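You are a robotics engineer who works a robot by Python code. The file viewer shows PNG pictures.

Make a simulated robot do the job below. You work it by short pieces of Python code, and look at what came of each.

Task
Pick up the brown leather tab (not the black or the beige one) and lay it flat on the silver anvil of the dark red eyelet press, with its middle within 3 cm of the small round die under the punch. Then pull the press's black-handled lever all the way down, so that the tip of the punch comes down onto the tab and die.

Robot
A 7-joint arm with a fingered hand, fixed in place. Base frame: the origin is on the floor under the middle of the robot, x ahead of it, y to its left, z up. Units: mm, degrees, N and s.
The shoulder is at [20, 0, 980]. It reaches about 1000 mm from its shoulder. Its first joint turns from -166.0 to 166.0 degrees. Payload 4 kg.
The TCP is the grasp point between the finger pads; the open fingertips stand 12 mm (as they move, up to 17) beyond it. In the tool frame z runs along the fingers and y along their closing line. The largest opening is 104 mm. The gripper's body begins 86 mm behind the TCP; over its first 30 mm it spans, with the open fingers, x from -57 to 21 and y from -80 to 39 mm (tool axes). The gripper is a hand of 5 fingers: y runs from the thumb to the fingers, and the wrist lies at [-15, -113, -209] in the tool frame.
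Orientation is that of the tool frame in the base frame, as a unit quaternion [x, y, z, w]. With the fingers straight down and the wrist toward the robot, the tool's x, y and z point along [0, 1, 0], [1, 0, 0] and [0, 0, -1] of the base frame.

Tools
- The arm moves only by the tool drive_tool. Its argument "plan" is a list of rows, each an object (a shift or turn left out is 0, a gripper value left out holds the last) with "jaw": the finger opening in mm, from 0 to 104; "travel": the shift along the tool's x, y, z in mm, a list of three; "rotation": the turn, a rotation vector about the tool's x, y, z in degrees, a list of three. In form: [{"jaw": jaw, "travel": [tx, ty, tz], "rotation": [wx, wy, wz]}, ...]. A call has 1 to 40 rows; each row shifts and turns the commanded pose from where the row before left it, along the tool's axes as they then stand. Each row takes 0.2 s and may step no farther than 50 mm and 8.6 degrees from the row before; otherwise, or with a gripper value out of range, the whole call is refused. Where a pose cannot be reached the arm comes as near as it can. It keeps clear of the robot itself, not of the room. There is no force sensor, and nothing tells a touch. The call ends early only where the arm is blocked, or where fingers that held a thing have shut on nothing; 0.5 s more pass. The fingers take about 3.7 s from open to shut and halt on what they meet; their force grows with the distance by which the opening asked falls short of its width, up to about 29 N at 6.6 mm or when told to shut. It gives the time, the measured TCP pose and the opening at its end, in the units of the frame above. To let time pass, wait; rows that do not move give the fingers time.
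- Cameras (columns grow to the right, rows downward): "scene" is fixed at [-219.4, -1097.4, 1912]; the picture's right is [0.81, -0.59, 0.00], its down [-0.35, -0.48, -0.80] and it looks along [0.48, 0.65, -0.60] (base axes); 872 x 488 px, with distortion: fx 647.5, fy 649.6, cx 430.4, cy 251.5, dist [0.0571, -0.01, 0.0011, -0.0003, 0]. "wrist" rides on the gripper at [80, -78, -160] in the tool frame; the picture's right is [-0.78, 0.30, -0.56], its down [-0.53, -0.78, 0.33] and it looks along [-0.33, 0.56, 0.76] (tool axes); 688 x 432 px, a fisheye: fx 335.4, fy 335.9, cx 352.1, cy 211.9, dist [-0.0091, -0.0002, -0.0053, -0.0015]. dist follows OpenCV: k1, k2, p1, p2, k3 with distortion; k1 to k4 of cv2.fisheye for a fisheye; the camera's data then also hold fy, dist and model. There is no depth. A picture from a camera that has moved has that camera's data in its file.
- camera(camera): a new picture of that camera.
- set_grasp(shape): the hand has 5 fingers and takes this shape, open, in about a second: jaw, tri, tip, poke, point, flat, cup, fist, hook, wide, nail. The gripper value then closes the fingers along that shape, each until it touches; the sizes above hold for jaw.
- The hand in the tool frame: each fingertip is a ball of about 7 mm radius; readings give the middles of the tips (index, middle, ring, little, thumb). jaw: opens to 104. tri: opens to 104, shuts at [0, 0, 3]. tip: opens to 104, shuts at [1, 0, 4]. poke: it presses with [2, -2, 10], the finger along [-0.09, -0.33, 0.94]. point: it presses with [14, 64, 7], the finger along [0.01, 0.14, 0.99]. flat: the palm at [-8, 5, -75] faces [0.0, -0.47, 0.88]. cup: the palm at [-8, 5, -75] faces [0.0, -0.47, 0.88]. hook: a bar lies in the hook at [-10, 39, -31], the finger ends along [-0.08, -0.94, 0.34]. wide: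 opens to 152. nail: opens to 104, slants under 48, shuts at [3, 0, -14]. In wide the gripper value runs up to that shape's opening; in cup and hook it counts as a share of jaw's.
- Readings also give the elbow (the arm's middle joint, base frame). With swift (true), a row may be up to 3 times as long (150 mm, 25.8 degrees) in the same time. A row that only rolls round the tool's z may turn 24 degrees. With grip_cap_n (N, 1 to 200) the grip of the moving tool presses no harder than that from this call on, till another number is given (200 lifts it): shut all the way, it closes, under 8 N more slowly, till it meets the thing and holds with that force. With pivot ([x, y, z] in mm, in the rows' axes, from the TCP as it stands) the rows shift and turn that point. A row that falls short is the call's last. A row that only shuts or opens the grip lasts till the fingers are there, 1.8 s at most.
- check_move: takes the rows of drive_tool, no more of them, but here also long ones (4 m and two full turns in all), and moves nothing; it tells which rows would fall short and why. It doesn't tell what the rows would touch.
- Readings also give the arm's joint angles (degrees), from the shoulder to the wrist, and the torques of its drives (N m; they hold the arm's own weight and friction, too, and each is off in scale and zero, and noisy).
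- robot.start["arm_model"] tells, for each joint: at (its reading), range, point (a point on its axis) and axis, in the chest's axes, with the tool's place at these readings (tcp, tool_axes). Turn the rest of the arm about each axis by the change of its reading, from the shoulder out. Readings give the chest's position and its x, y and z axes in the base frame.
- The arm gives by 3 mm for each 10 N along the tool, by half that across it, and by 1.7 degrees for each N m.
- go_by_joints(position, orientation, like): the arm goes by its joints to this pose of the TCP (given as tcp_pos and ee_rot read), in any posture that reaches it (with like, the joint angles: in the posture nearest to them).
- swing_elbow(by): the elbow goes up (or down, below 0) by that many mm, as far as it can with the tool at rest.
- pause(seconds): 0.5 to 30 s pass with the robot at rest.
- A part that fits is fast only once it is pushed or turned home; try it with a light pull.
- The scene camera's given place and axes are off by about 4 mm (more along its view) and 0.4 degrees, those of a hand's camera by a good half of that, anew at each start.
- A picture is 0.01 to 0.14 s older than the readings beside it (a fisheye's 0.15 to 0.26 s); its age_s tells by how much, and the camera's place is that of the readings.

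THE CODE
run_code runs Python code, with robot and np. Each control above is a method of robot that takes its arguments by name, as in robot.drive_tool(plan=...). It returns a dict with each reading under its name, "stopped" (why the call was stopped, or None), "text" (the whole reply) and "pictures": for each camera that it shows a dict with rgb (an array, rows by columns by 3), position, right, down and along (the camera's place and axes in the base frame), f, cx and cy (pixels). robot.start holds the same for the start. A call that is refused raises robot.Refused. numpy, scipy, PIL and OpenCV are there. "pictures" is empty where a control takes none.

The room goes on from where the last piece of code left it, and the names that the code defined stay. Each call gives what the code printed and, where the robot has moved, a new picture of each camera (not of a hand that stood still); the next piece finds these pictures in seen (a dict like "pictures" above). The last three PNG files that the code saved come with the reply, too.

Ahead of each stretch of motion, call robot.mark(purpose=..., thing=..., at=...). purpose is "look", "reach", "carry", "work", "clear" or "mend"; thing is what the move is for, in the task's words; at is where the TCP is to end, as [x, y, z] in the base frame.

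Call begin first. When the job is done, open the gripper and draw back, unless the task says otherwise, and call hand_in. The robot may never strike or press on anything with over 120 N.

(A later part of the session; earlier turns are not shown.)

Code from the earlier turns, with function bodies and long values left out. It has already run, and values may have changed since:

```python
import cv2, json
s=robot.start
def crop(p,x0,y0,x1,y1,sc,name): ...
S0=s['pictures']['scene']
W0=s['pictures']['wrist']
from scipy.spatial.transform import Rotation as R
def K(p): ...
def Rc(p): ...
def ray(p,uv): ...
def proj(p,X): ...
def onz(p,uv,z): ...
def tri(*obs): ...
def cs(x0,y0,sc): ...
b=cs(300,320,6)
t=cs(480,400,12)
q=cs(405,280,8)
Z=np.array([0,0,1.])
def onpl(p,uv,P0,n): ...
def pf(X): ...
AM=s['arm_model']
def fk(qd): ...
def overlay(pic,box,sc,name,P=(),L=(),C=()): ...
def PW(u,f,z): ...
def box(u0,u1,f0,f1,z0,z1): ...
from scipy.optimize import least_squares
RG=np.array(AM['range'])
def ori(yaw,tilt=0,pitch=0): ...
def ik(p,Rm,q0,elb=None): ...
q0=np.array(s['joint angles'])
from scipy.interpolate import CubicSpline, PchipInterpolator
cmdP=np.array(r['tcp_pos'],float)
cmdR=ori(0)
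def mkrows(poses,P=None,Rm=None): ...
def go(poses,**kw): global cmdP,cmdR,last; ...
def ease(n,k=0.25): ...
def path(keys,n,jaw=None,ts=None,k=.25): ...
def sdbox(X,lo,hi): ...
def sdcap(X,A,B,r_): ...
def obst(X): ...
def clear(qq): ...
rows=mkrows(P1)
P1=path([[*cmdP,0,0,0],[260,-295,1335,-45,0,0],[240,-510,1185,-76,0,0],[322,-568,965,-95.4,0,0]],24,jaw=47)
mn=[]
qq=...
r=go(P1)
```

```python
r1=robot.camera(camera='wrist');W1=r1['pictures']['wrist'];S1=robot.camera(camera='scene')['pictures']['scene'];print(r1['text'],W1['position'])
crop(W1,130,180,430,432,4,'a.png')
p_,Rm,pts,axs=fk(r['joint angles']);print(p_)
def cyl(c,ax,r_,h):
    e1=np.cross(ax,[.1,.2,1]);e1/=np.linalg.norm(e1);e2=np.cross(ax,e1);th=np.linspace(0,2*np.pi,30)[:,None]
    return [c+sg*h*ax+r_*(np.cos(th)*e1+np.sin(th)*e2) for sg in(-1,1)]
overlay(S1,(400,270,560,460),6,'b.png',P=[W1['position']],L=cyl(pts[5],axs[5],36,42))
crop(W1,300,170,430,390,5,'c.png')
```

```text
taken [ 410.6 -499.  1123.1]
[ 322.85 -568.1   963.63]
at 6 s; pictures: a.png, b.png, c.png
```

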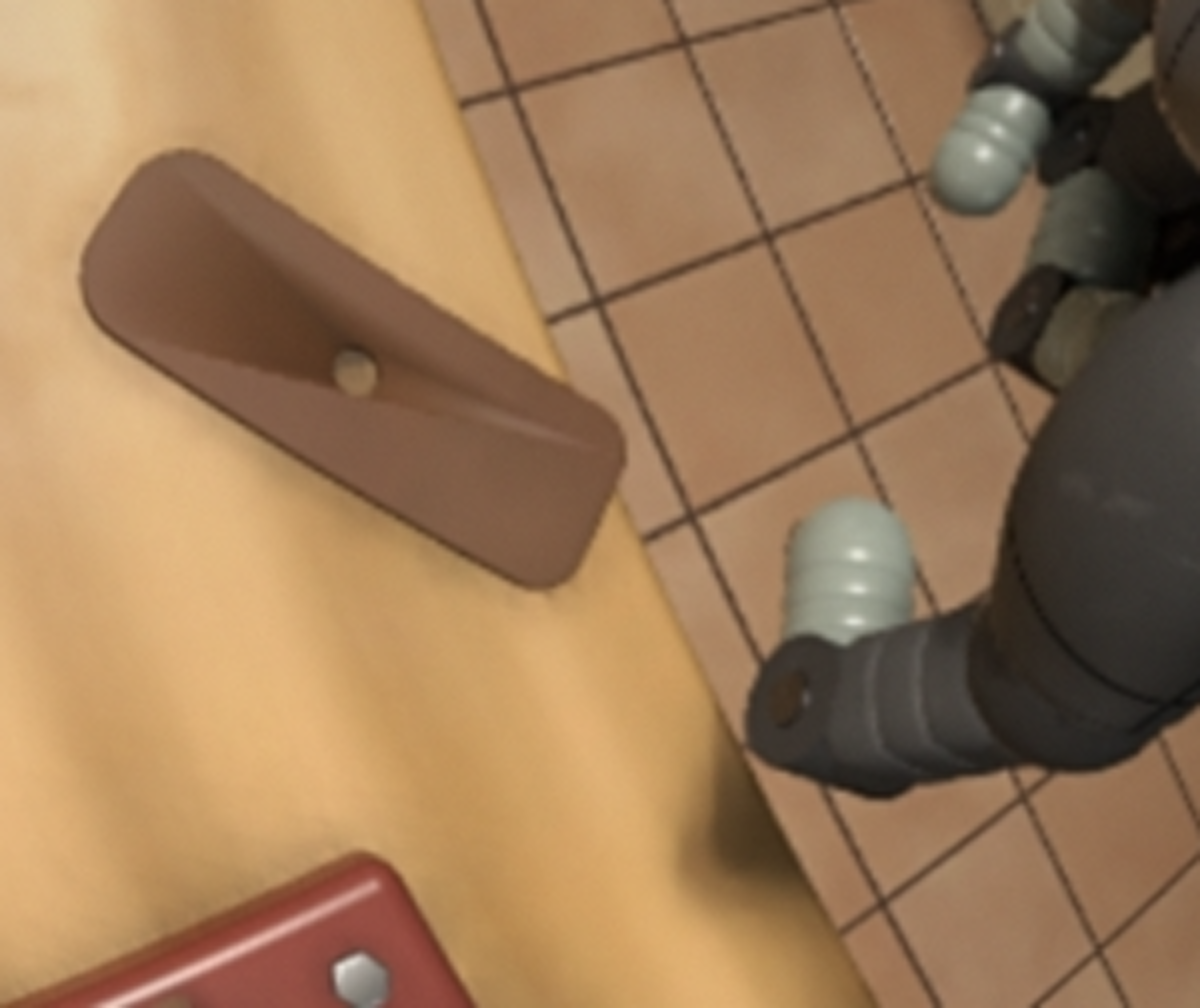

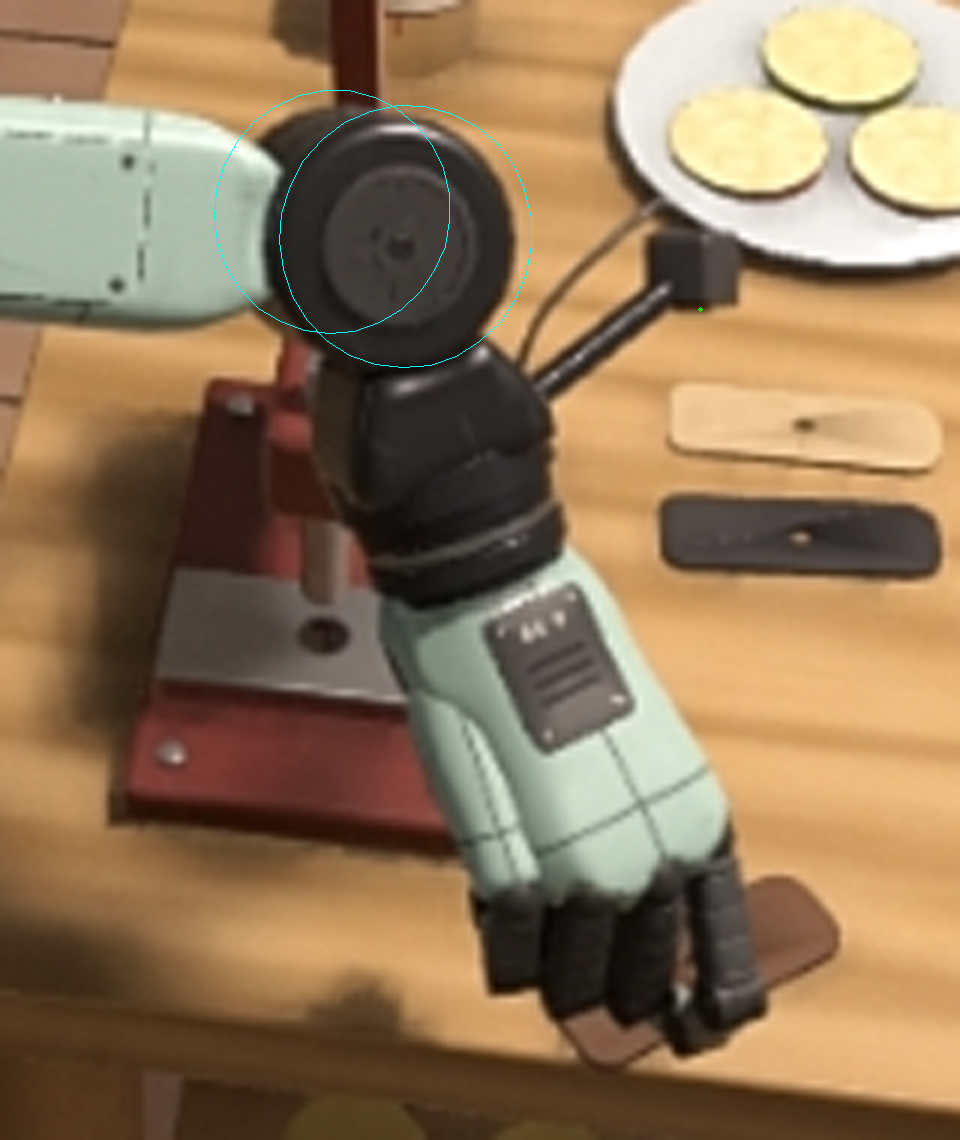

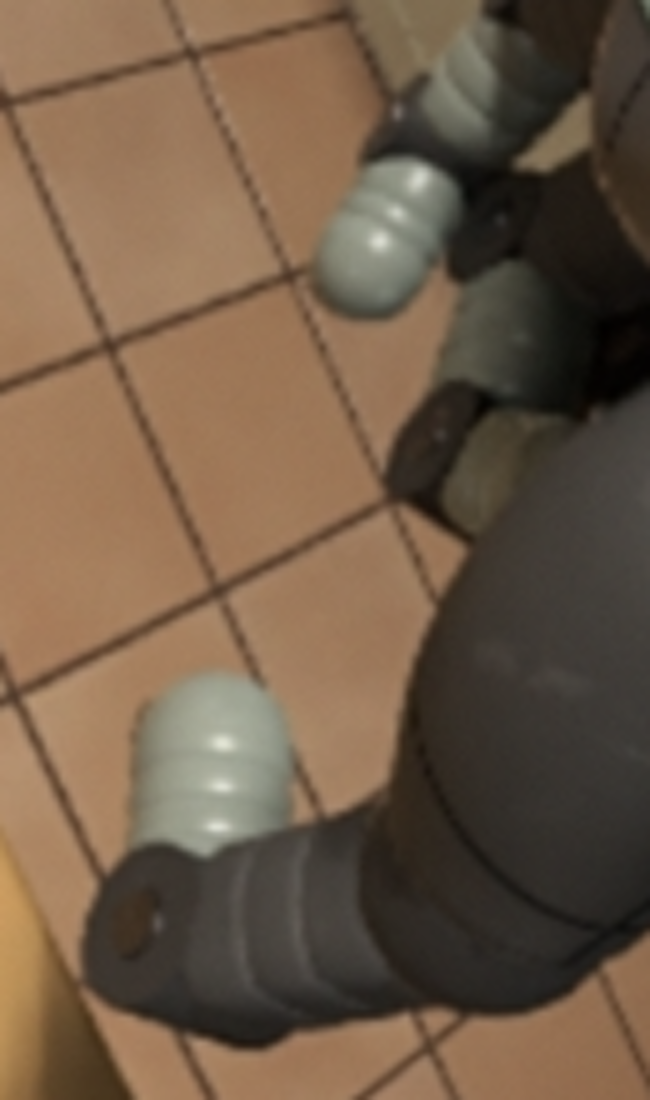

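```python
w=cs(130,180,4);c5=cs(300,170,5);sb=cs(400,270,6)
def pose(r): return np.array(r['tcp_pos'],float),R.from_quat(r['ee_rot']).as_matrix()
def tips(r):
    p_,Rm=pose(r);return p_+np.array(r['fingertips'])@Rm.T
T=tips(r);print(T[[0,4]],proj(W1,T[[0,4]]),c5(368,265),c5(214,748))
print('scene idx',proj(S1,T[[0,4]]),sb(690,1025))
print('hole',tri((S0,t(433,366)),(W1,w(355,371))))
print('bolt FR',tri((S0,q(550,965)),(W1,w(360,978))))
print('hole w0',tri((W0,b(709,452)),(W1,w(355,371))))
def contour(pic,box,seed,sc=6):
    x0,y0,x1,y1=box;c=cv2.resize(pic['rgb'][y0:y1,x0:x1],None,fx=sc,fy=sc,interpolation=cv2.INTER_CUBIC).astype(float)
    return c
E={'far':[w(240,177),w(400,278),w(540,368)],'near':[w(130,348),w(300,456),w(500,577)],'endP':[w(97,228),w(140,174)],'endM':[w(612,497),w(585,553)]}
for z in (893,896,899):
    print(z,'hole',onz(W1,w(355,371),z))
    C=onz(W1,w(355,371),z);e1=ori(-95.4)[:,0];e2=ori(-95.4)[:,1]
    for k_,v in E.items(): print(k_,[((onz(W1,u,z)-C)@np.array([e1,e2]).T).round(1) for u in v])
    print('edge',[((onz(W1,w(*u),z-3)-C)@np.array([e1,e2]).T).round(1) for u in [(462,104),(548,322),(644,541),(838,930)]])
```

```text
[[ 321.54 -598.77  976.54]
 [ 326.04 -538.12  977.66]] [[372.01 224.48]
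 [342.53 320.43]] (373.2, 222.6) (342.4, 319.2)
scene idx [[510.8  435.84]
 [490.08 411.68]] (514.5833333333334, 440.41666666666663)
hole (array([ 382.3, -554.3,  900.8]), [0.7, 0.7])
bolt FR (array([ 353.8, -460.7,  916.3]), [0.2, 0.2])
hole w0 (array([ 382.4, -555.4,  898.2]), [0.1, 0.1])
893 hole [ 381.8  -556.72  893.  ]
far [array([34.7, 18.9]), array([ 0.7, 19.2]), array([-29.8,  18.3])]
near [array([ 36. , -17.7]), array([  1.7, -18.2]), array([-39.1, -19.8])]
endP [array([51.5, -3.3]), array([50.2,  9.1])]
endM [array([-52.3,   3.4]), array([-51.8,  -8.6])]
edge [array([ 6.4, 56.8]), array([-28.1,  28.1]), array([-62.5,  -0.5]), array([-130.5,  -57.1])]
896 hole [ 382.18 -555.96  896.  ]
far [array([34.3, 18.7]), array([ 0.7, 18.9]), array([-29.4,  18.1])]
near [array([ 35.5, -17.5]), array([  1.7, -17.9]), array([-38.6, -19.6])]
endP [array([50.8, -3.3]), array([49.5,  9. ])]
endM [array([-51.7,   3.3]), array([-51.1,  -8.4])]
edge [array([ 6.3, 56.1]), array([-27.7,  27.7]), array([-61.7,  -0.5]), array([-128.8,  -56.4])]
899 hole [ 382.55 -555.21  899.  ]
far [array([33.8, 18.4]), array([ 0.7, 18.7]), array([-29. ,  17.8])]
near [array([ 35. , -17.2]), array([  1.7, -17.7]), array([-38.1, -19.3])]
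endP [array([50.2, -3.2]), array([48.9,  8.8])]
endM [array([-51. ,   3.3]), array([-50.4,  -8.3])]
edge [array([ 6.2, 55.4]), array([-27.3,  27.4]), array([-60.9,  -0.5]), array([-127.1,  -55.6])]
at 6 s; pictures: none, as the robot has not moved
```

```python
def clear(qq):
    p_,Rm,pts,axs=fk(qq);ln=lambda A,B:np.linspace(A,B,20);T=lambda v:p_+Rm@np.array(v,float)
    wr=np.vstack([c for rr in (0,12,24,36) for h in (0,21,42) for c in cyl(pts[5],axs[5],rr,h)])
    fd=(pts[5]-pts[3])/380
    parts={'fore':(ln(pts[3],pts[5]-30*fd),44),'wrist':(wr,0),'flange':(ln(pts[5],pts[5]+axs[6]*90),38),'cam':(ln(T([84,-84,-168]),T([0,-65,-150])),19),
      'hand':(np.array([T([x,y,z]) for x in np.linspace(-58,24,6) for y in np.linspace(-55,45,12) for z in np.linspace(-129,-35,20)]),0)}
    out=[]
    for k_,(X,r_) in parts.items():
        o=obst(X);m=min(o,key=lambda n:o[n].min());out.append((k_,m,int(o[m].min()-r_)))
    return out
def chk(P,qq=None,v=False):
    qq=np.array(last['joint angles']) if qq is None else qq;best={}
    for p_,R_,j in P:
        qq,e=ik(p_,R_,qq)
        if v or e>.5: print(p_.round(),qq.round(),round(e,1))
        for k_,m,d in clear(qq):
            if k_ not in best or d<best[k_][1]: best[k_]=(m,d)
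    rows=mkrows(P);print(best,qq.round(),max(np.linalg.norm(x['travel']) for x in rows),max(np.linalg.norm(x['rotation']) for x in rows));return qq
YW=-96.3;Rg=ori(YW);C=np.array([382.5,-555.2,899])
G=C+Rg@np.array([-25-1.3,-0.8,0]);print(G)
P2=path([[*cmdP,-95.4,0,0],[G[0]-8,G[1]-4,928,YW,0,0],[G[0],G[1],904,YW,0,0]],7,jaw=43)
chk(P2+[(np.array([G[0],G[1],888]),Rg,None)])
r=go(P2)
W2=robot.camera(camera='wrist')['pictures']['wrist'];S2=robot.camera(camera='scene')['pictures']['scene']
crop(W2,200,140,460,400,4,'a.png');crop(S2,420,280,600,470,6,'b.png')
```

```text
[ 356.45 -551.52  899.  ]
{'fore': ('ram', 19), 'wrist': ('head', 8), 'flange': ('head', 10), 'cam': ('head', 45), 'hand': ('base', 17)} [ -91.  -50. -121.   85.  -84.   64.   88.] 16.0 0.29564164361900125
clock: 8.1
tcp_pos: [355.8, -550.5, 903.1]
ee_rot: [0.999, -0.052, -0.001, -0.001]
finger_gap: 43.1
shape: nail
fingertips: [[1.1, 28.5, -14.4], [-8.5, -3.9, -47.0], [-25.2, -7.0, -54.8], [-36.3, -7.5, -60.8], [1.3, -30.2, -15.6]]
joint angles: [-91.0, -49.0, -120.3, 83.9, -82.3, 64.7, 86.5]
joint torques: [-0.29, 17.82, 4.75, -6.6, -0.88, -0.17, 0.07]
elbow: [24.9, -287.3, 1226.5]
joints allow a turn about the tool's z of: [90.0, -160.0]
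chest position: [0.5, 0.6, 980.7]
chest axes: [[1.0, 0.0, 0.0], [0.0, 1.0, 0.0], [0.0, 0.0, 1.0]]
cmd [ 356.45 -551.52  904.  ] err [-0.65  1.02 -0.9 ] [ 0.11 -0.12 -0.34]
at 8 s; pictures: scene, wrist, a.png, b.png
```

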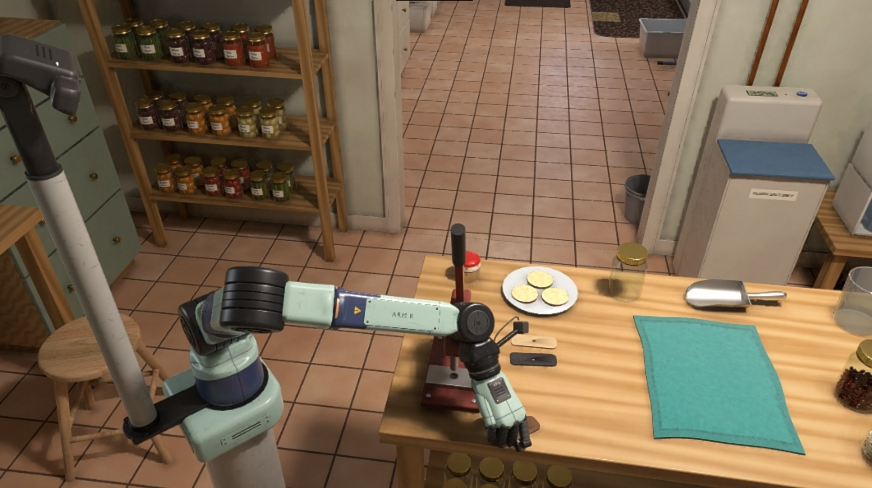

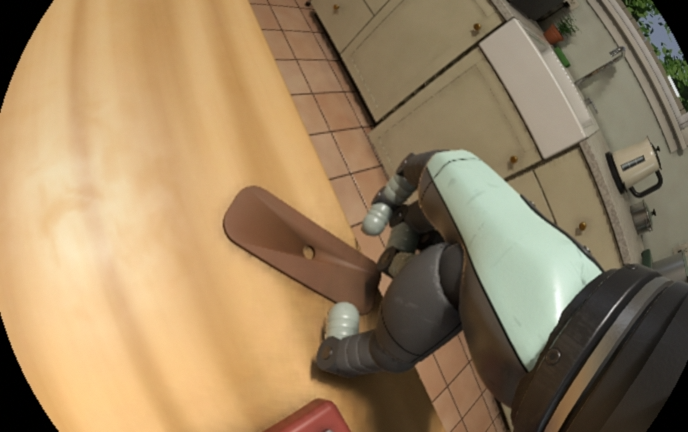

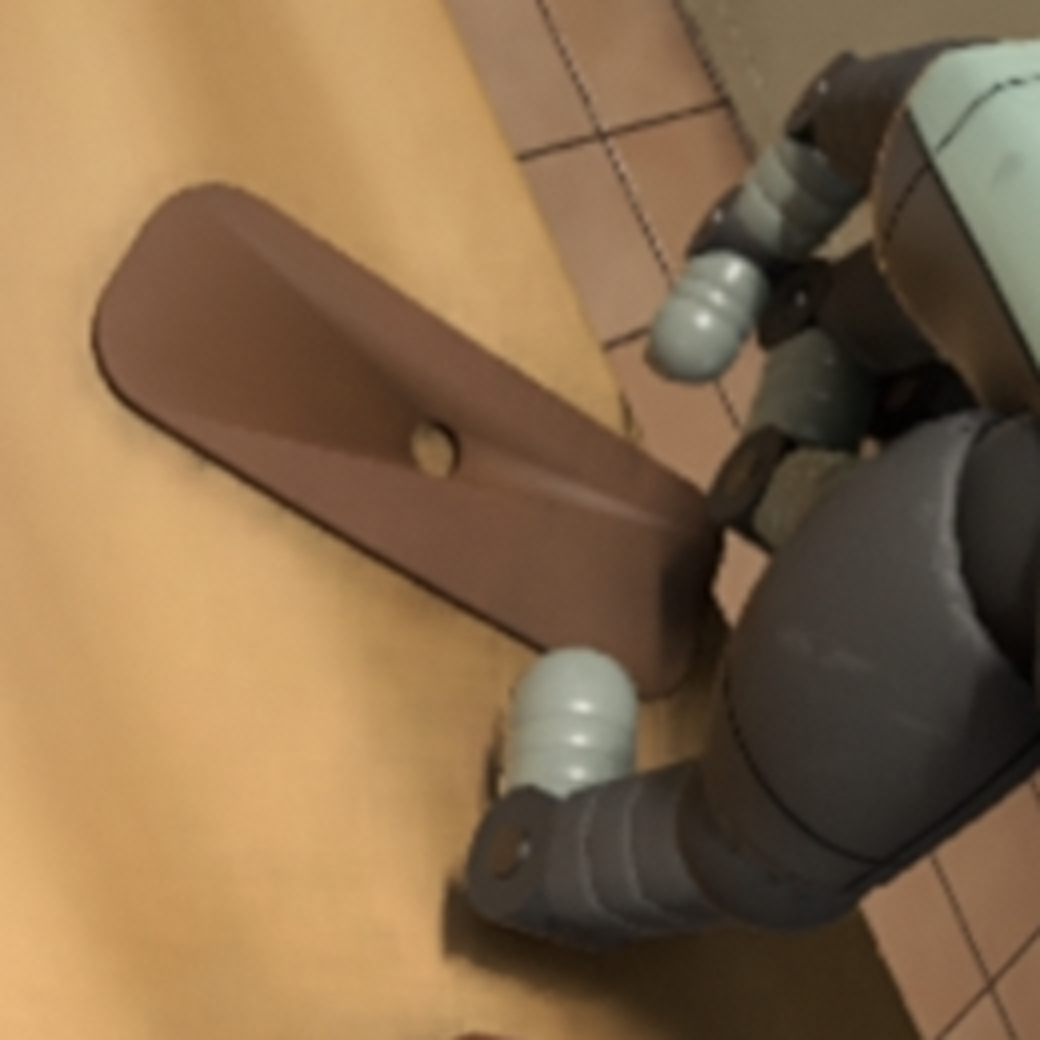

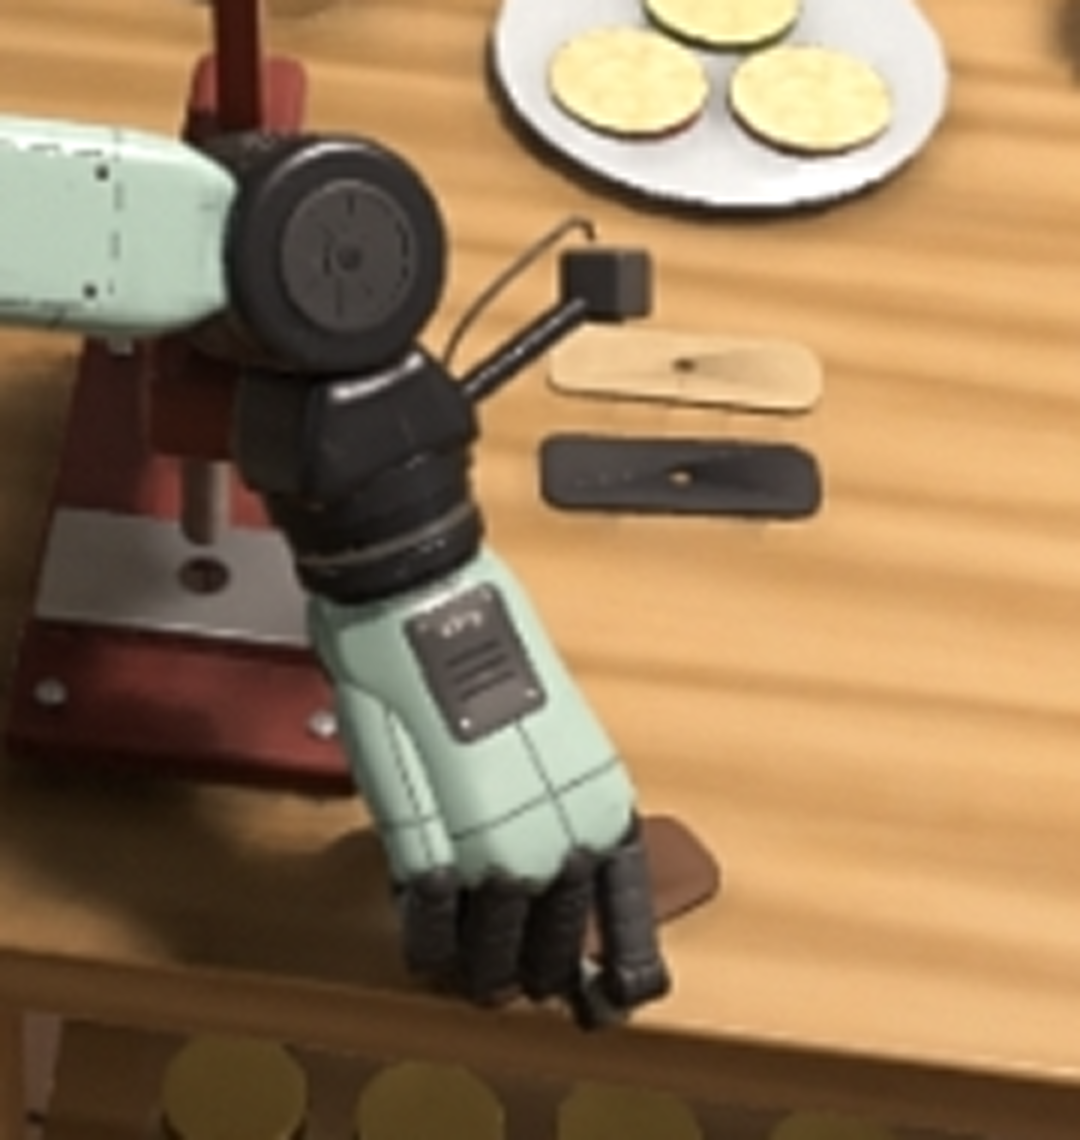

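```python
w2=cs(200,140,4)
print('hole',tri((W1,w(356,371)),(W2,w2(436,449))),tri((S0,t(433,366)),(W2,w2(436,449))))
def tabmask(pic,box,sc=4):
    x0,y0,x1,y1=box;c=cv2.resize(pic['rgb'][y0:y1,x0:x1],None,fx=sc,fy=sc,interpolation=cv2.INTER_CUBIC).astype(float)
    return c
def rrect(L,W_,rc,n=6):
    P=[]
    for sx,sy,a0 in [(1,1,0),(-1,1,90),(-1,-1,180),(1,-1,270)]:
        for th in np.radians(np.linspace(a0,a0+90,n)): P.append([sx*(L/2-rc)+rc*np.cos(th),sy*(W_/2-rc)+rc*np.sin(th),0])
    P.append(P[0]);P=np.array(P);d=np.r_[0,np.cumsum(np.linalg.norm(np.diff(P,axis=0),axis=1))];u=np.linspace(0,d[-1],130)
    return np.array([np.interp(u,d,P[:,i]) for i in range(3)]).T
from scipy.ndimage import map_coordinates,gaussian_filter
def tabpts(x): return rrect(x[4],x[5],x[6])@R.from_euler('z',x[3],degrees=True).as_matrix().T+x[:3]
def edges(pic,X,rng=4):
    uv=proj(pic,X);tg=np.gradient(uv,axis=0);n=np.c_[tg[:,1],-tg[:,0]];n/=np.linalg.norm(n,axis=1)[:,None]
    if ((uv-uv.mean(0))*n).sum()<0:n=-n
    g=gaussian_filter(pic['rgb'].astype(float)[...,:2].mean(-1),.6);ss=np.linspace(-rng,rng,8*rng+1)
    pr=np.array([map_coordinates(g,(uv+n*k_).T[::-1],order=3) for k_ in ss]);dg=np.gradient(pr,ss,axis=0);i=dg.argmax(0)
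    return uv+n*ss[i][:,None],n,dg.max(0)>12
x=np.array([382.5,-555.2,899,-6.3,100,36,9.])
for it in range(4):
    Es=[(pc,*edges(pc,tabpts(x),4 if it<2 else 2)) for pc in (W1,W2)]
    o=least_squares(lambda x:np.concatenate([((proj(pc,tabpts(x))-e)*n).sum(1)[m] for pc,e,n,m in Es]),x,loss='soft_l1',f_scale=.4);x=o.x
print(x,np.std(o.fun));xt=x
T=tips(r);print(T[[0,4]],(T[[0,4]]-x[:3])@Rg,proj(W2,T[[0,4]]),w2(692,338),w2(576,708))
print('edge',[((onz(W2,w2(*u),x[2]-3)-x[:3])@Rg).round(1) for u in [(519,159),(606,349),(860,910)]])
overlay(W2,(200,140,460,400),4,'a.png',L=[tabpts(x)],P=[T[0],T[4],[*T[0][:2],x[2]-3],[*T[4][:2],x[2]-3]])
```

```text
hole (array([ 382.7, -555.2,  900.3]), [0.3, 0.3]) (array([ 382.4, -554.6,  900.8]), [1.0, 1.0])
[ 382.75 -554.51  901.46   -6.55  100.72   36.79   11.12] 0.4932676589042159
[[ 353.96 -578.99  917.44]
 [ 360.26 -520.63  918.75]] [[-25.93  27.49 -15.99]
 [-26.08 -31.21 -17.3 ]] [[375.37 229.26]
 [345.75 322.37]] (372.625, 224.125) (343.625, 316.625)
edge [array([ 6.5, 52.9,  3. ]), array([-19.5,  32.1,   3. ]), array([-97.9, -32.1,   3. ])]
at 8 s; pictures: a.png
```

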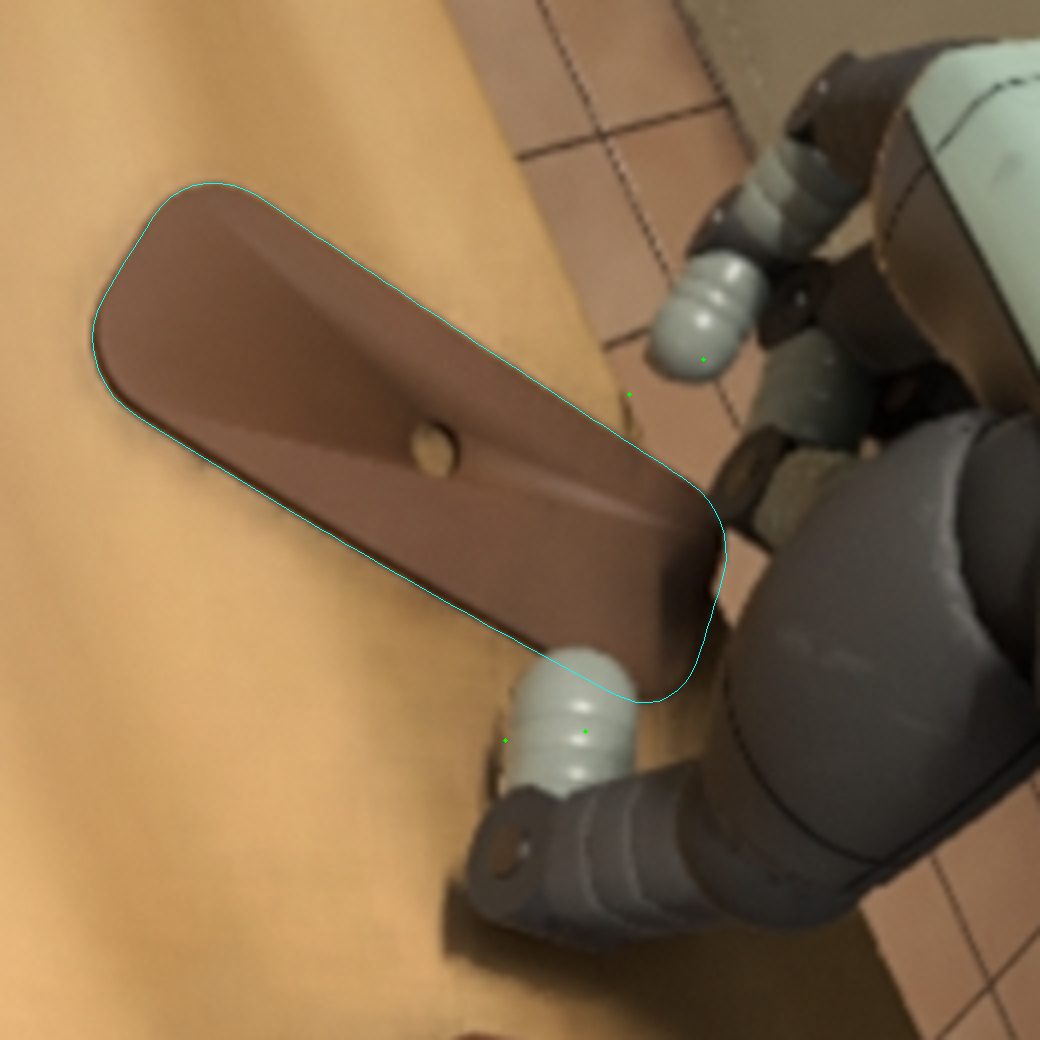

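```python
p0,R0=np.array(s['tcp_pos']),np.array(AM['tool_axes']).T
RTC=R0.T@Rc(W0);PTC=R0.T@(W0['position']-p0);print(PTC)
def campose(Wp):
    Rm=Rc(Wp)@RTC.T;return Wp['position']-Rm@np.array([80,-78,-160.]),Rm
for Wp in (W0,W1,seen['wrist'],W2):
    p_,Rm=campose(Wp);print(p_,R.from_matrix(Rg.T@Rm).as_rotvec(degrees=True),Wp['position'])
p_,Rm=campose(W2);T=p_+np.array(r['fingertips'])@Rm.T
print((T[[0,4]]-xt[:3])@Rg,proj(W2,T[[0,4]]))
for i,u in ((0,w2(692,338)),(4,w2(576,708))): print((onz(W2,u,T[i][2])-xt[:3])@Rg)
```

```text
[  80.09  -76.58 -159.27]
[ 354.83   -9.   1370.47] [  0.02   0.04 -96.29] [ 276.8   70.9 1530.5]
[ 323.42 -569.27  963.29] [ 0.02 -0.15 -1.06] [ 410.6 -499.  1123.1]
[ 357.87 -552.77  901.98] [-0.07  0.01 -0.27] [ 445.6 -483.4 1061.9]
[ 357.87 -552.77  901.98] [-0.07  0.01 -0.27] [ 445.6 -483.4 1061.9]
[[-23.69  29.48 -14.96]
 [-23.77 -29.22 -16.09]] [[372.34 225.08]
 [342.07 317.16]]
[-23.67  30.15 -14.96]
[-24.52 -28.59 -16.09]
at 8 s; pictures: none, as the robot has not moved
```

```python
tgt=cmdP+Rg@np.array([-0.5,-1.2,13.5])
r=go([(cmdP+(tgt-cmdP)*u,Rg,None) for u in (.35,.65,.87,1)])
W3=seen['wrist'] if False else robot.camera(camera='wrist')['pictures']['wrist']
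print(campose(W3)[0])
overlay(W3,(200,140,460,400),4,'a.png',L=[tabpts(xt)])
```

```text
clock: 9.4
tcp_pos: [355.4, -550.6, 892.2]
ee_rot: [0.999, -0.052, 0.0, 0.0]
finger_gap: 43.5
shape: nail
fingertips: [[1.1, 28.5, -14.4], [-8.5, -3.9, -47.0], [-25.2, -7.0, -54.8], [-36.3, -7.5, -60.8], [1.3, -30.2, -15.6]]
joint angles: [-91.2, -49.6, -120.9, 84.5, -83.2, 64.1, 87.7]
joint torques: [0.04, 14.85, 3.89, -5.2, -0.21, -0.07, -0.03]
elbow: [25.9, -289.5, 1227.4]
joints allow a turn about the tool's z of: [90.0, -160.0]
chest position: [0.4, 0.7, 980.7]
chest axes: [[1.0, 0.0, 0.0001], [0.0, 1.0, -0.0001], [-0.0001, 0.0001, 1.0]]
cmd [ 356.08 -550.27  890.5 ] err [-0.68 -0.33  1.7 ] [ 0.    0.   -0.34]
[ 358.22 -550.63  892.64]
at 9 s; pictures: scene, wrist, a.png
```

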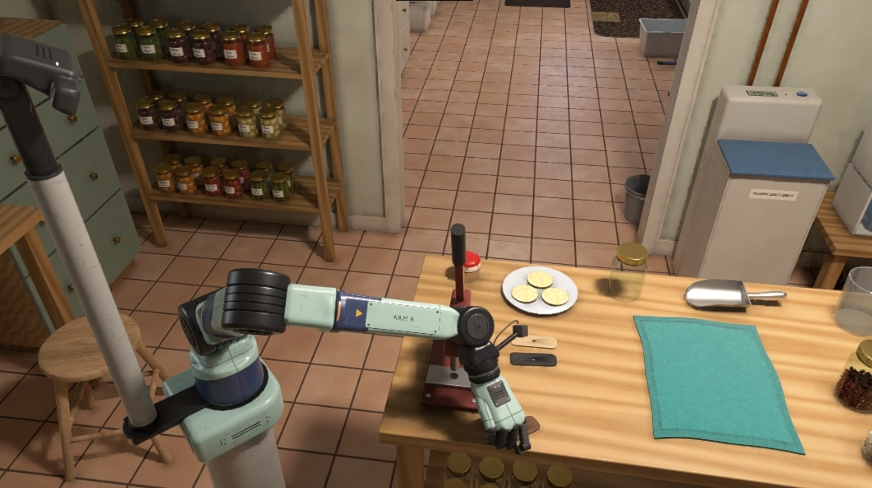

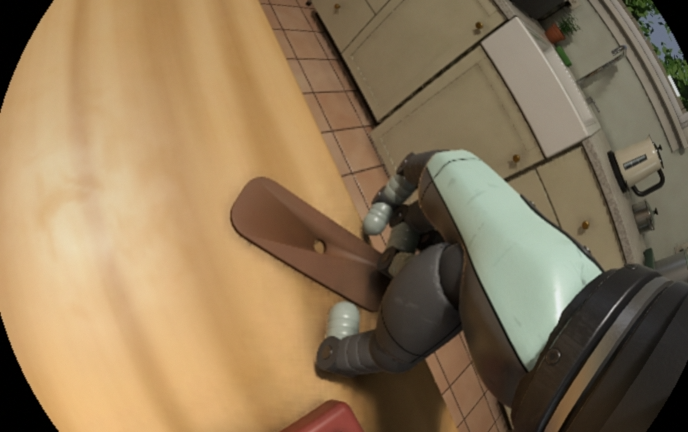

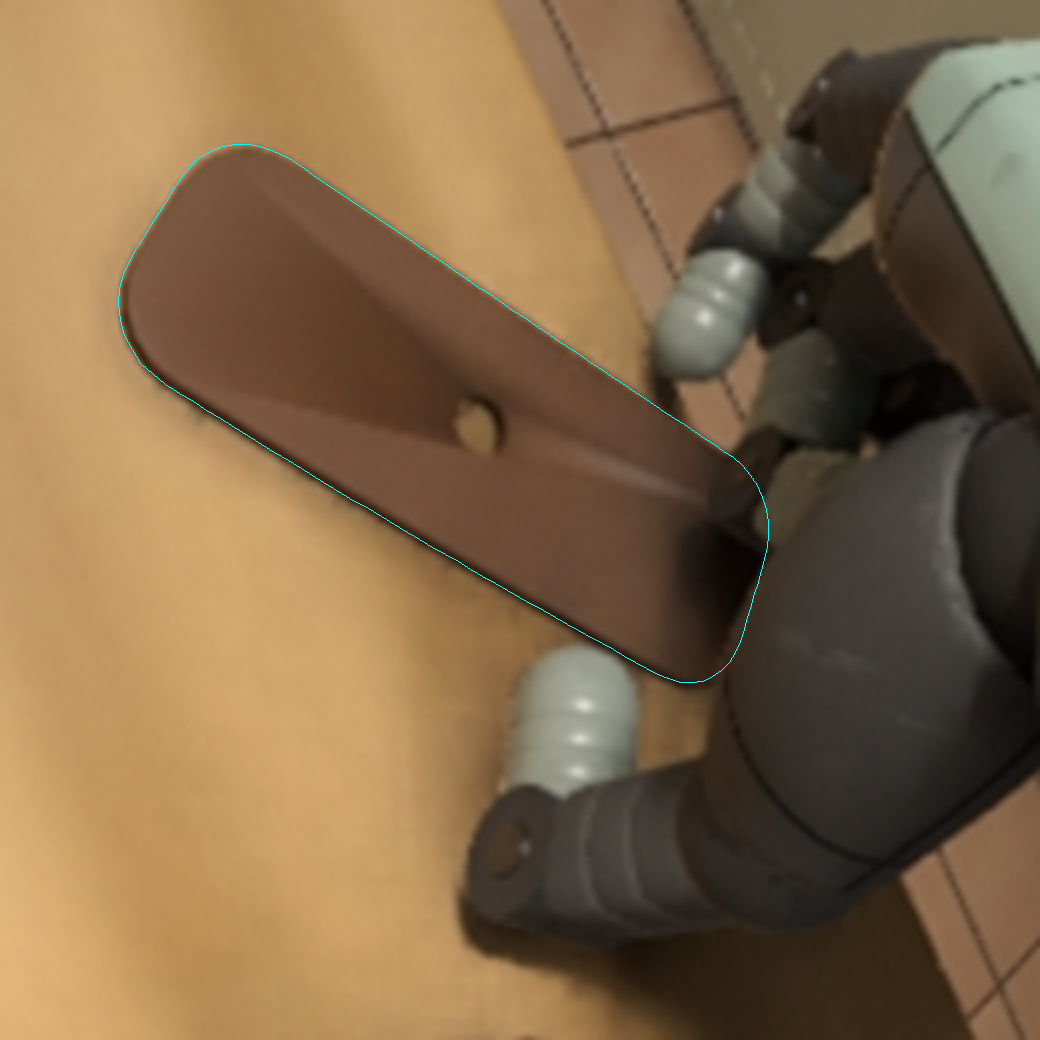

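```python
Gp=cmdP.copy()
r=go([(Gp,Rg,0)],grip_cap_n=5)
W4=robot.camera(camera='wrist')['pictures']['wrist']
overlay(W4,(200,140,460,400),4,'a.png',L=[tabpts(xt)])
if 25<r['finger_gap']<41:
    robot.mark(purpose="carry",thing="brown leather tab",at=[float(v) for v in PW(35,0,920)])
    r=go([(Gp+Z*h,Rg,None) for h in (8,16,24)])
    W5=robot.camera(camera='wrist')['pictures']['wrist'];S5=robot.camera(camera='scene')['pictures']['scene']
    crop(W5,200,140,460,400,4,'b.png');crop(S5,460,380,580,470,8,'c.png')
```

```text
clock: 10.9
tcp_pos: [355.5, -550.9, 892.1]
ee_rot: [0.999, -0.052, 0.0, 0.0]
finger_gap: 31.6
shape: nail
fingertips: [[2.4, 22.4, -13.2], [-8.5, -4.3, -53.1], [-25.2, -7.0, -59.8], [-36.8, -8.2, -67.0], [1.8, -24.5, -14.8]]
joint angles: [-91.3, -49.6, -120.9, 84.5, -83.3, 64.1, 87.7]
joint torques: [0.27, 15.64, 3.99, -4.53, -0.13, -0.01, -0.05]
elbow: [25.9, -289.5, 1227.4]
joints allow a turn about the tool's z of: [90.0, -160.0]
chest position: [0.4, 0.7, 980.7]
chest axes: [[1.0, 0.0, 0.0001], [0.0, 1.0, -0.0001], [-0.0001, 0.0001, 1.0]]
cmd [ 356.08 -550.27  890.5 ] err [-0.58 -0.63  1.6 ] [ 0.    0.   -0.34]
clock: 12.0
tcp_pos: [355.8, -550.2, 913.5]
ee_rot: [0.999, -0.052, -0.001, -0.001]
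finger_gap: 29.9
shape: nail
fingertips: [[1.7, 21.7, -12.7], [-9.3, -3.8, -56.6], [-24.6, -4.3, -64.2], [-37.0, -5.6, -69.5], [3.0, -23.9, -14.8]]
joint angles: [-90.6, -48.1, -119.4, 83.5, -81.3, 65.6, 85.4]
joint torques: [0.42, 18.43, 5.37, -7.31, -0.73, -0.04, -0.03]
elbow: [25.1, -280.4, 1235.0]
joints allow a turn about the tool's z of: [90.0, -160.0]
chest position: [0.5, 0.6, 980.7]
chest axes: [[1.0, 0.0, 0.0], [0.0, 1.0, 0.0], [0.0, 0.0, 1.0]]
cmd [ 356.08 -550.27  914.5 ] err [-0.28  0.07 -1.  ] [ 0.11 -0.12 -0.34]
at 12 s; pictures: scene, wrist, a.png, b.png, c.png
```

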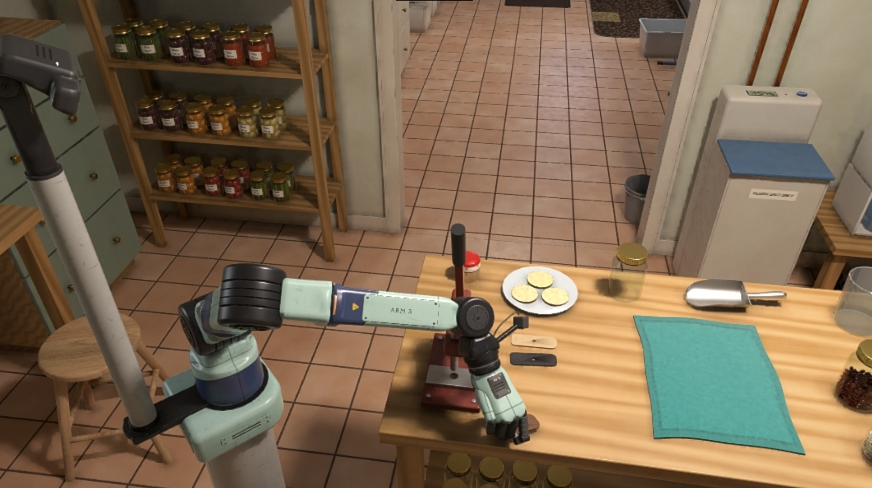

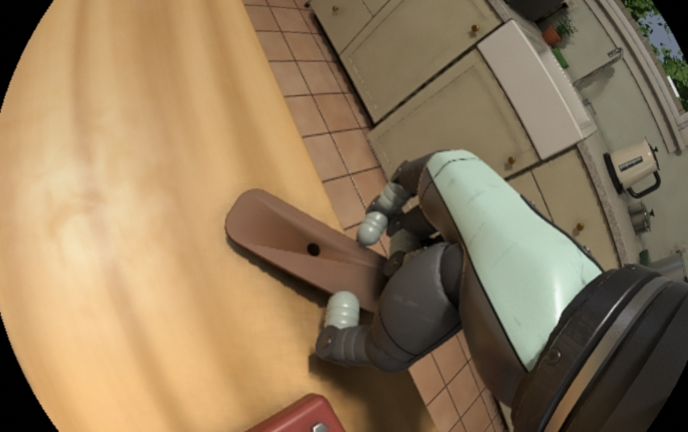

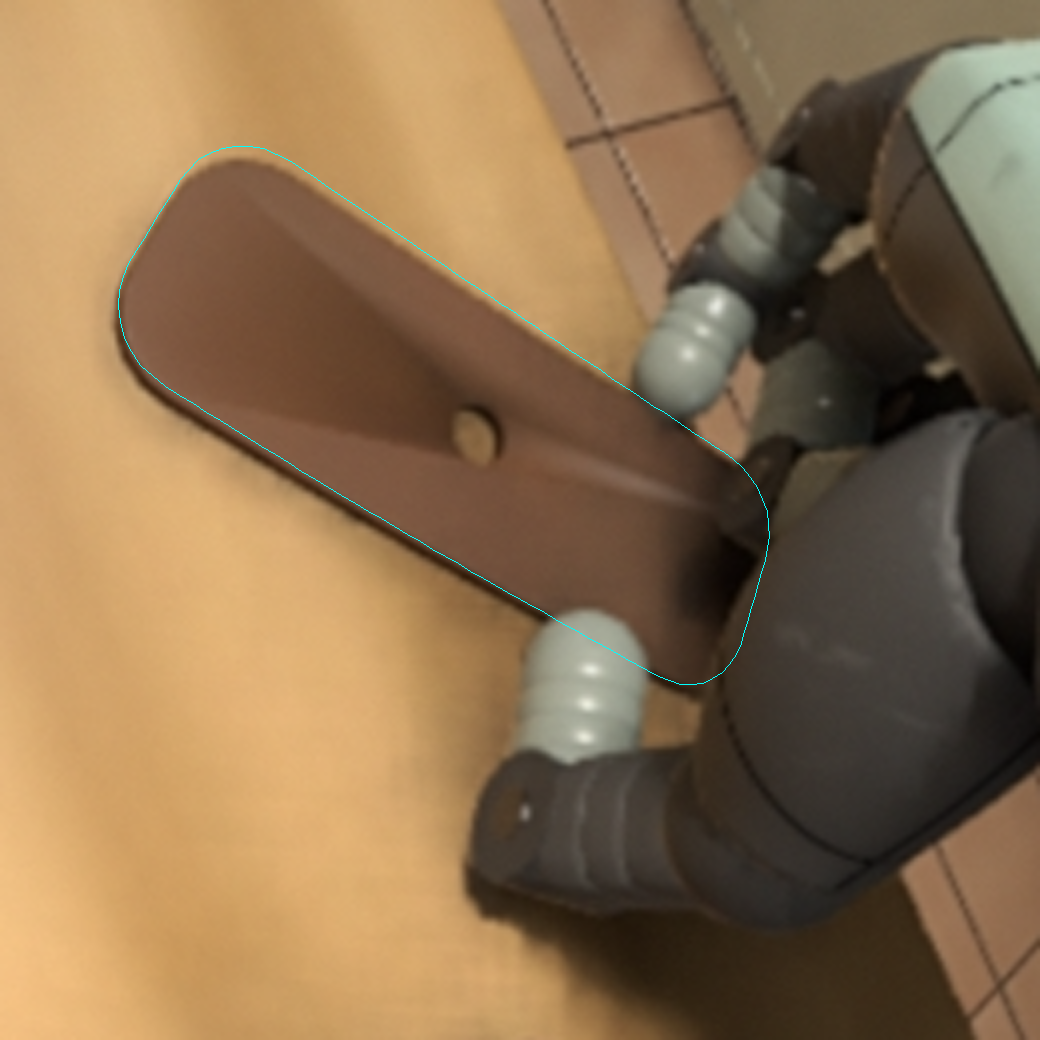

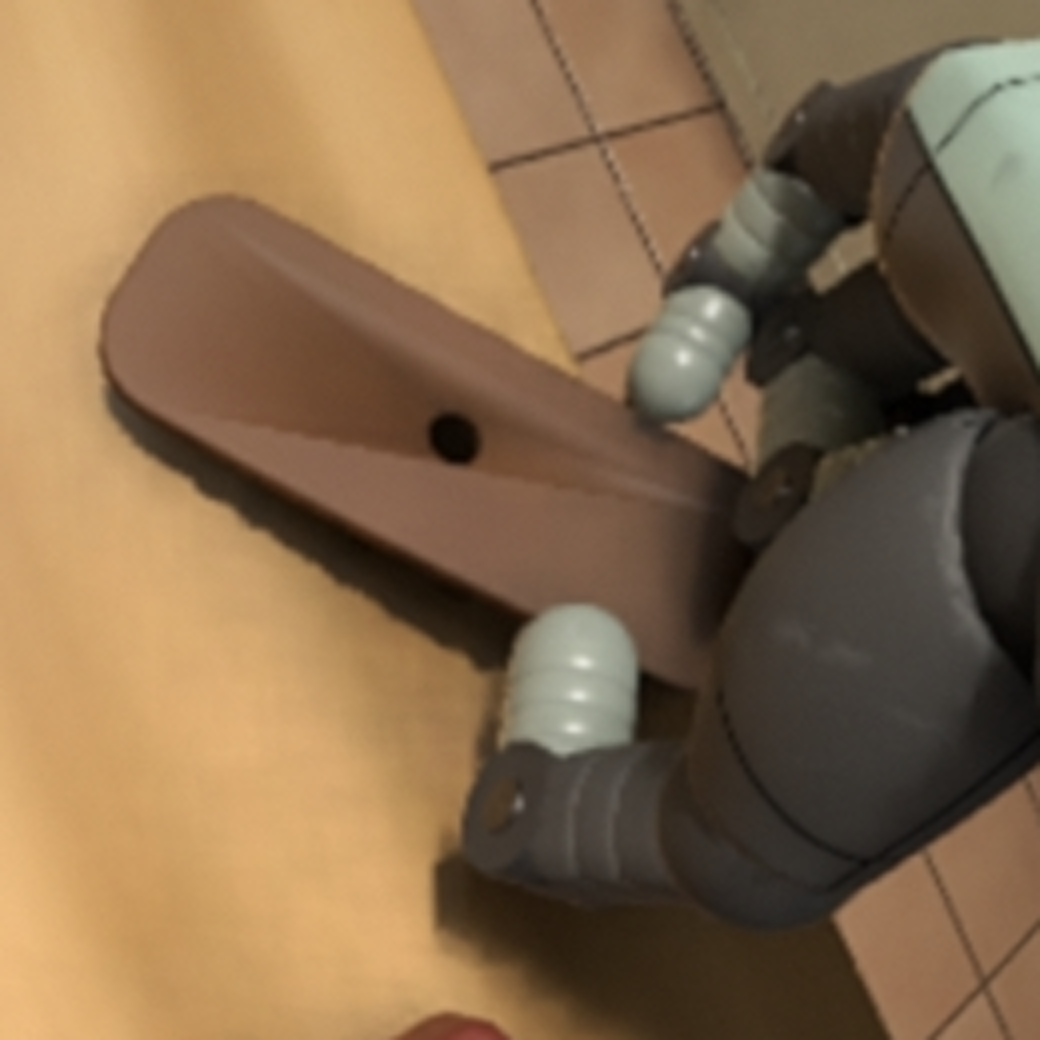

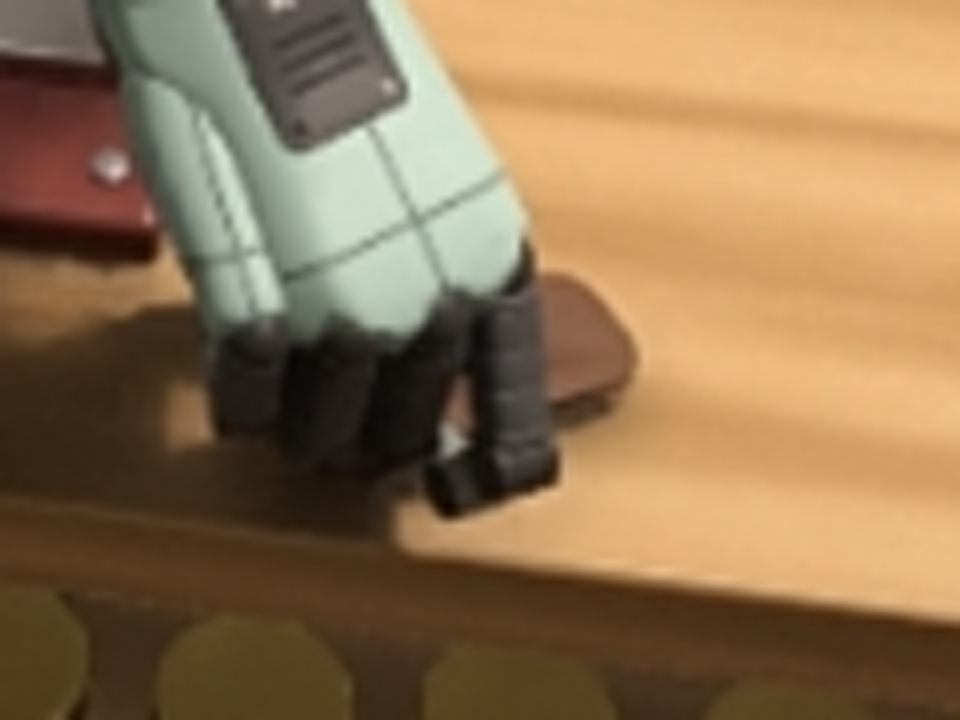

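```python
RR0=rrect(xt[4]-.8,xt[5]-.8,xt[6]-.4)
def fitman(Wp,pts_img,hole,x0,Sp=None,spts=()):
    p_,Rm=campose(Wp)
    def X(x): return p_+(x[:3]+RR0@R.from_rotvec(x[3:],degrees=True).as_matrix().T)@Rm.T
    def dist(uv,e):
        A=uv[:-1];B=uv[1:];tt=np.clip(((e-A)*(B-A)).sum(1)/((B-A)**2).sum(1),0,1);Q=A+tt[:,None]*(B-A);i=np.linalg.norm(Q-e,axis=1).argmin();d=B[i]-A[i];v=e-Q[i]
        return (d[0]*v[1]-d[1]*v[0])/np.linalg.norm(d)
    def f(x):
        uv=proj(Wp,X(x));e=[dist(uv,np.array(u)) for u in pts_img]
        if hole is not None: e+=list(2*(proj(Wp,p_+Rm@x[:3])[0]-hole))
        if Sp is not None:
            uv=proj(Sp,X(x));e+=[dist(uv,np.array(u)) for u in spts]
        return e
    o=least_squares(f,x0);return o.x,np.std(o.fun),X(o.x)
pi=[w2(*u) for u in [(270,212),(400,283),(500,338),(600,391),(720,455),(222,195),(170,217),(135,266),(108,308),(103,355),(135,400),(250,468),(400,550),(500,603),(680,682)]]
c8=cs(460,380,8)
for Sp in (None,S5):
    xh,e,X=fitman(W5,pi,w2(454,438),np.array([25,0,-5,0,-10,0.]),Sp,[c8(570,271),c8(615,310),c8(637,352),c8(605,385),c8(570,402)]);print(xh,e,X[:,2].min(),X[:,2].max())
overlay(W5,(200,140,460,400),4,'a.png',L=[X]);overlay(S5,(460,380,580,470),8,'b.png',L=[X])
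```

```text
[ 24.78   0.93  -2.24   0.84 -12.76   2.55] 0.32491818026216074 905.6777220250688 928.1028296370134
[ 24.74   1.04  -2.01   0.78 -12.99   2.67] 0.3804161763316247 905.2573588271334 928.0549022052991
at 12 s; pictures: a.png, b.png
```

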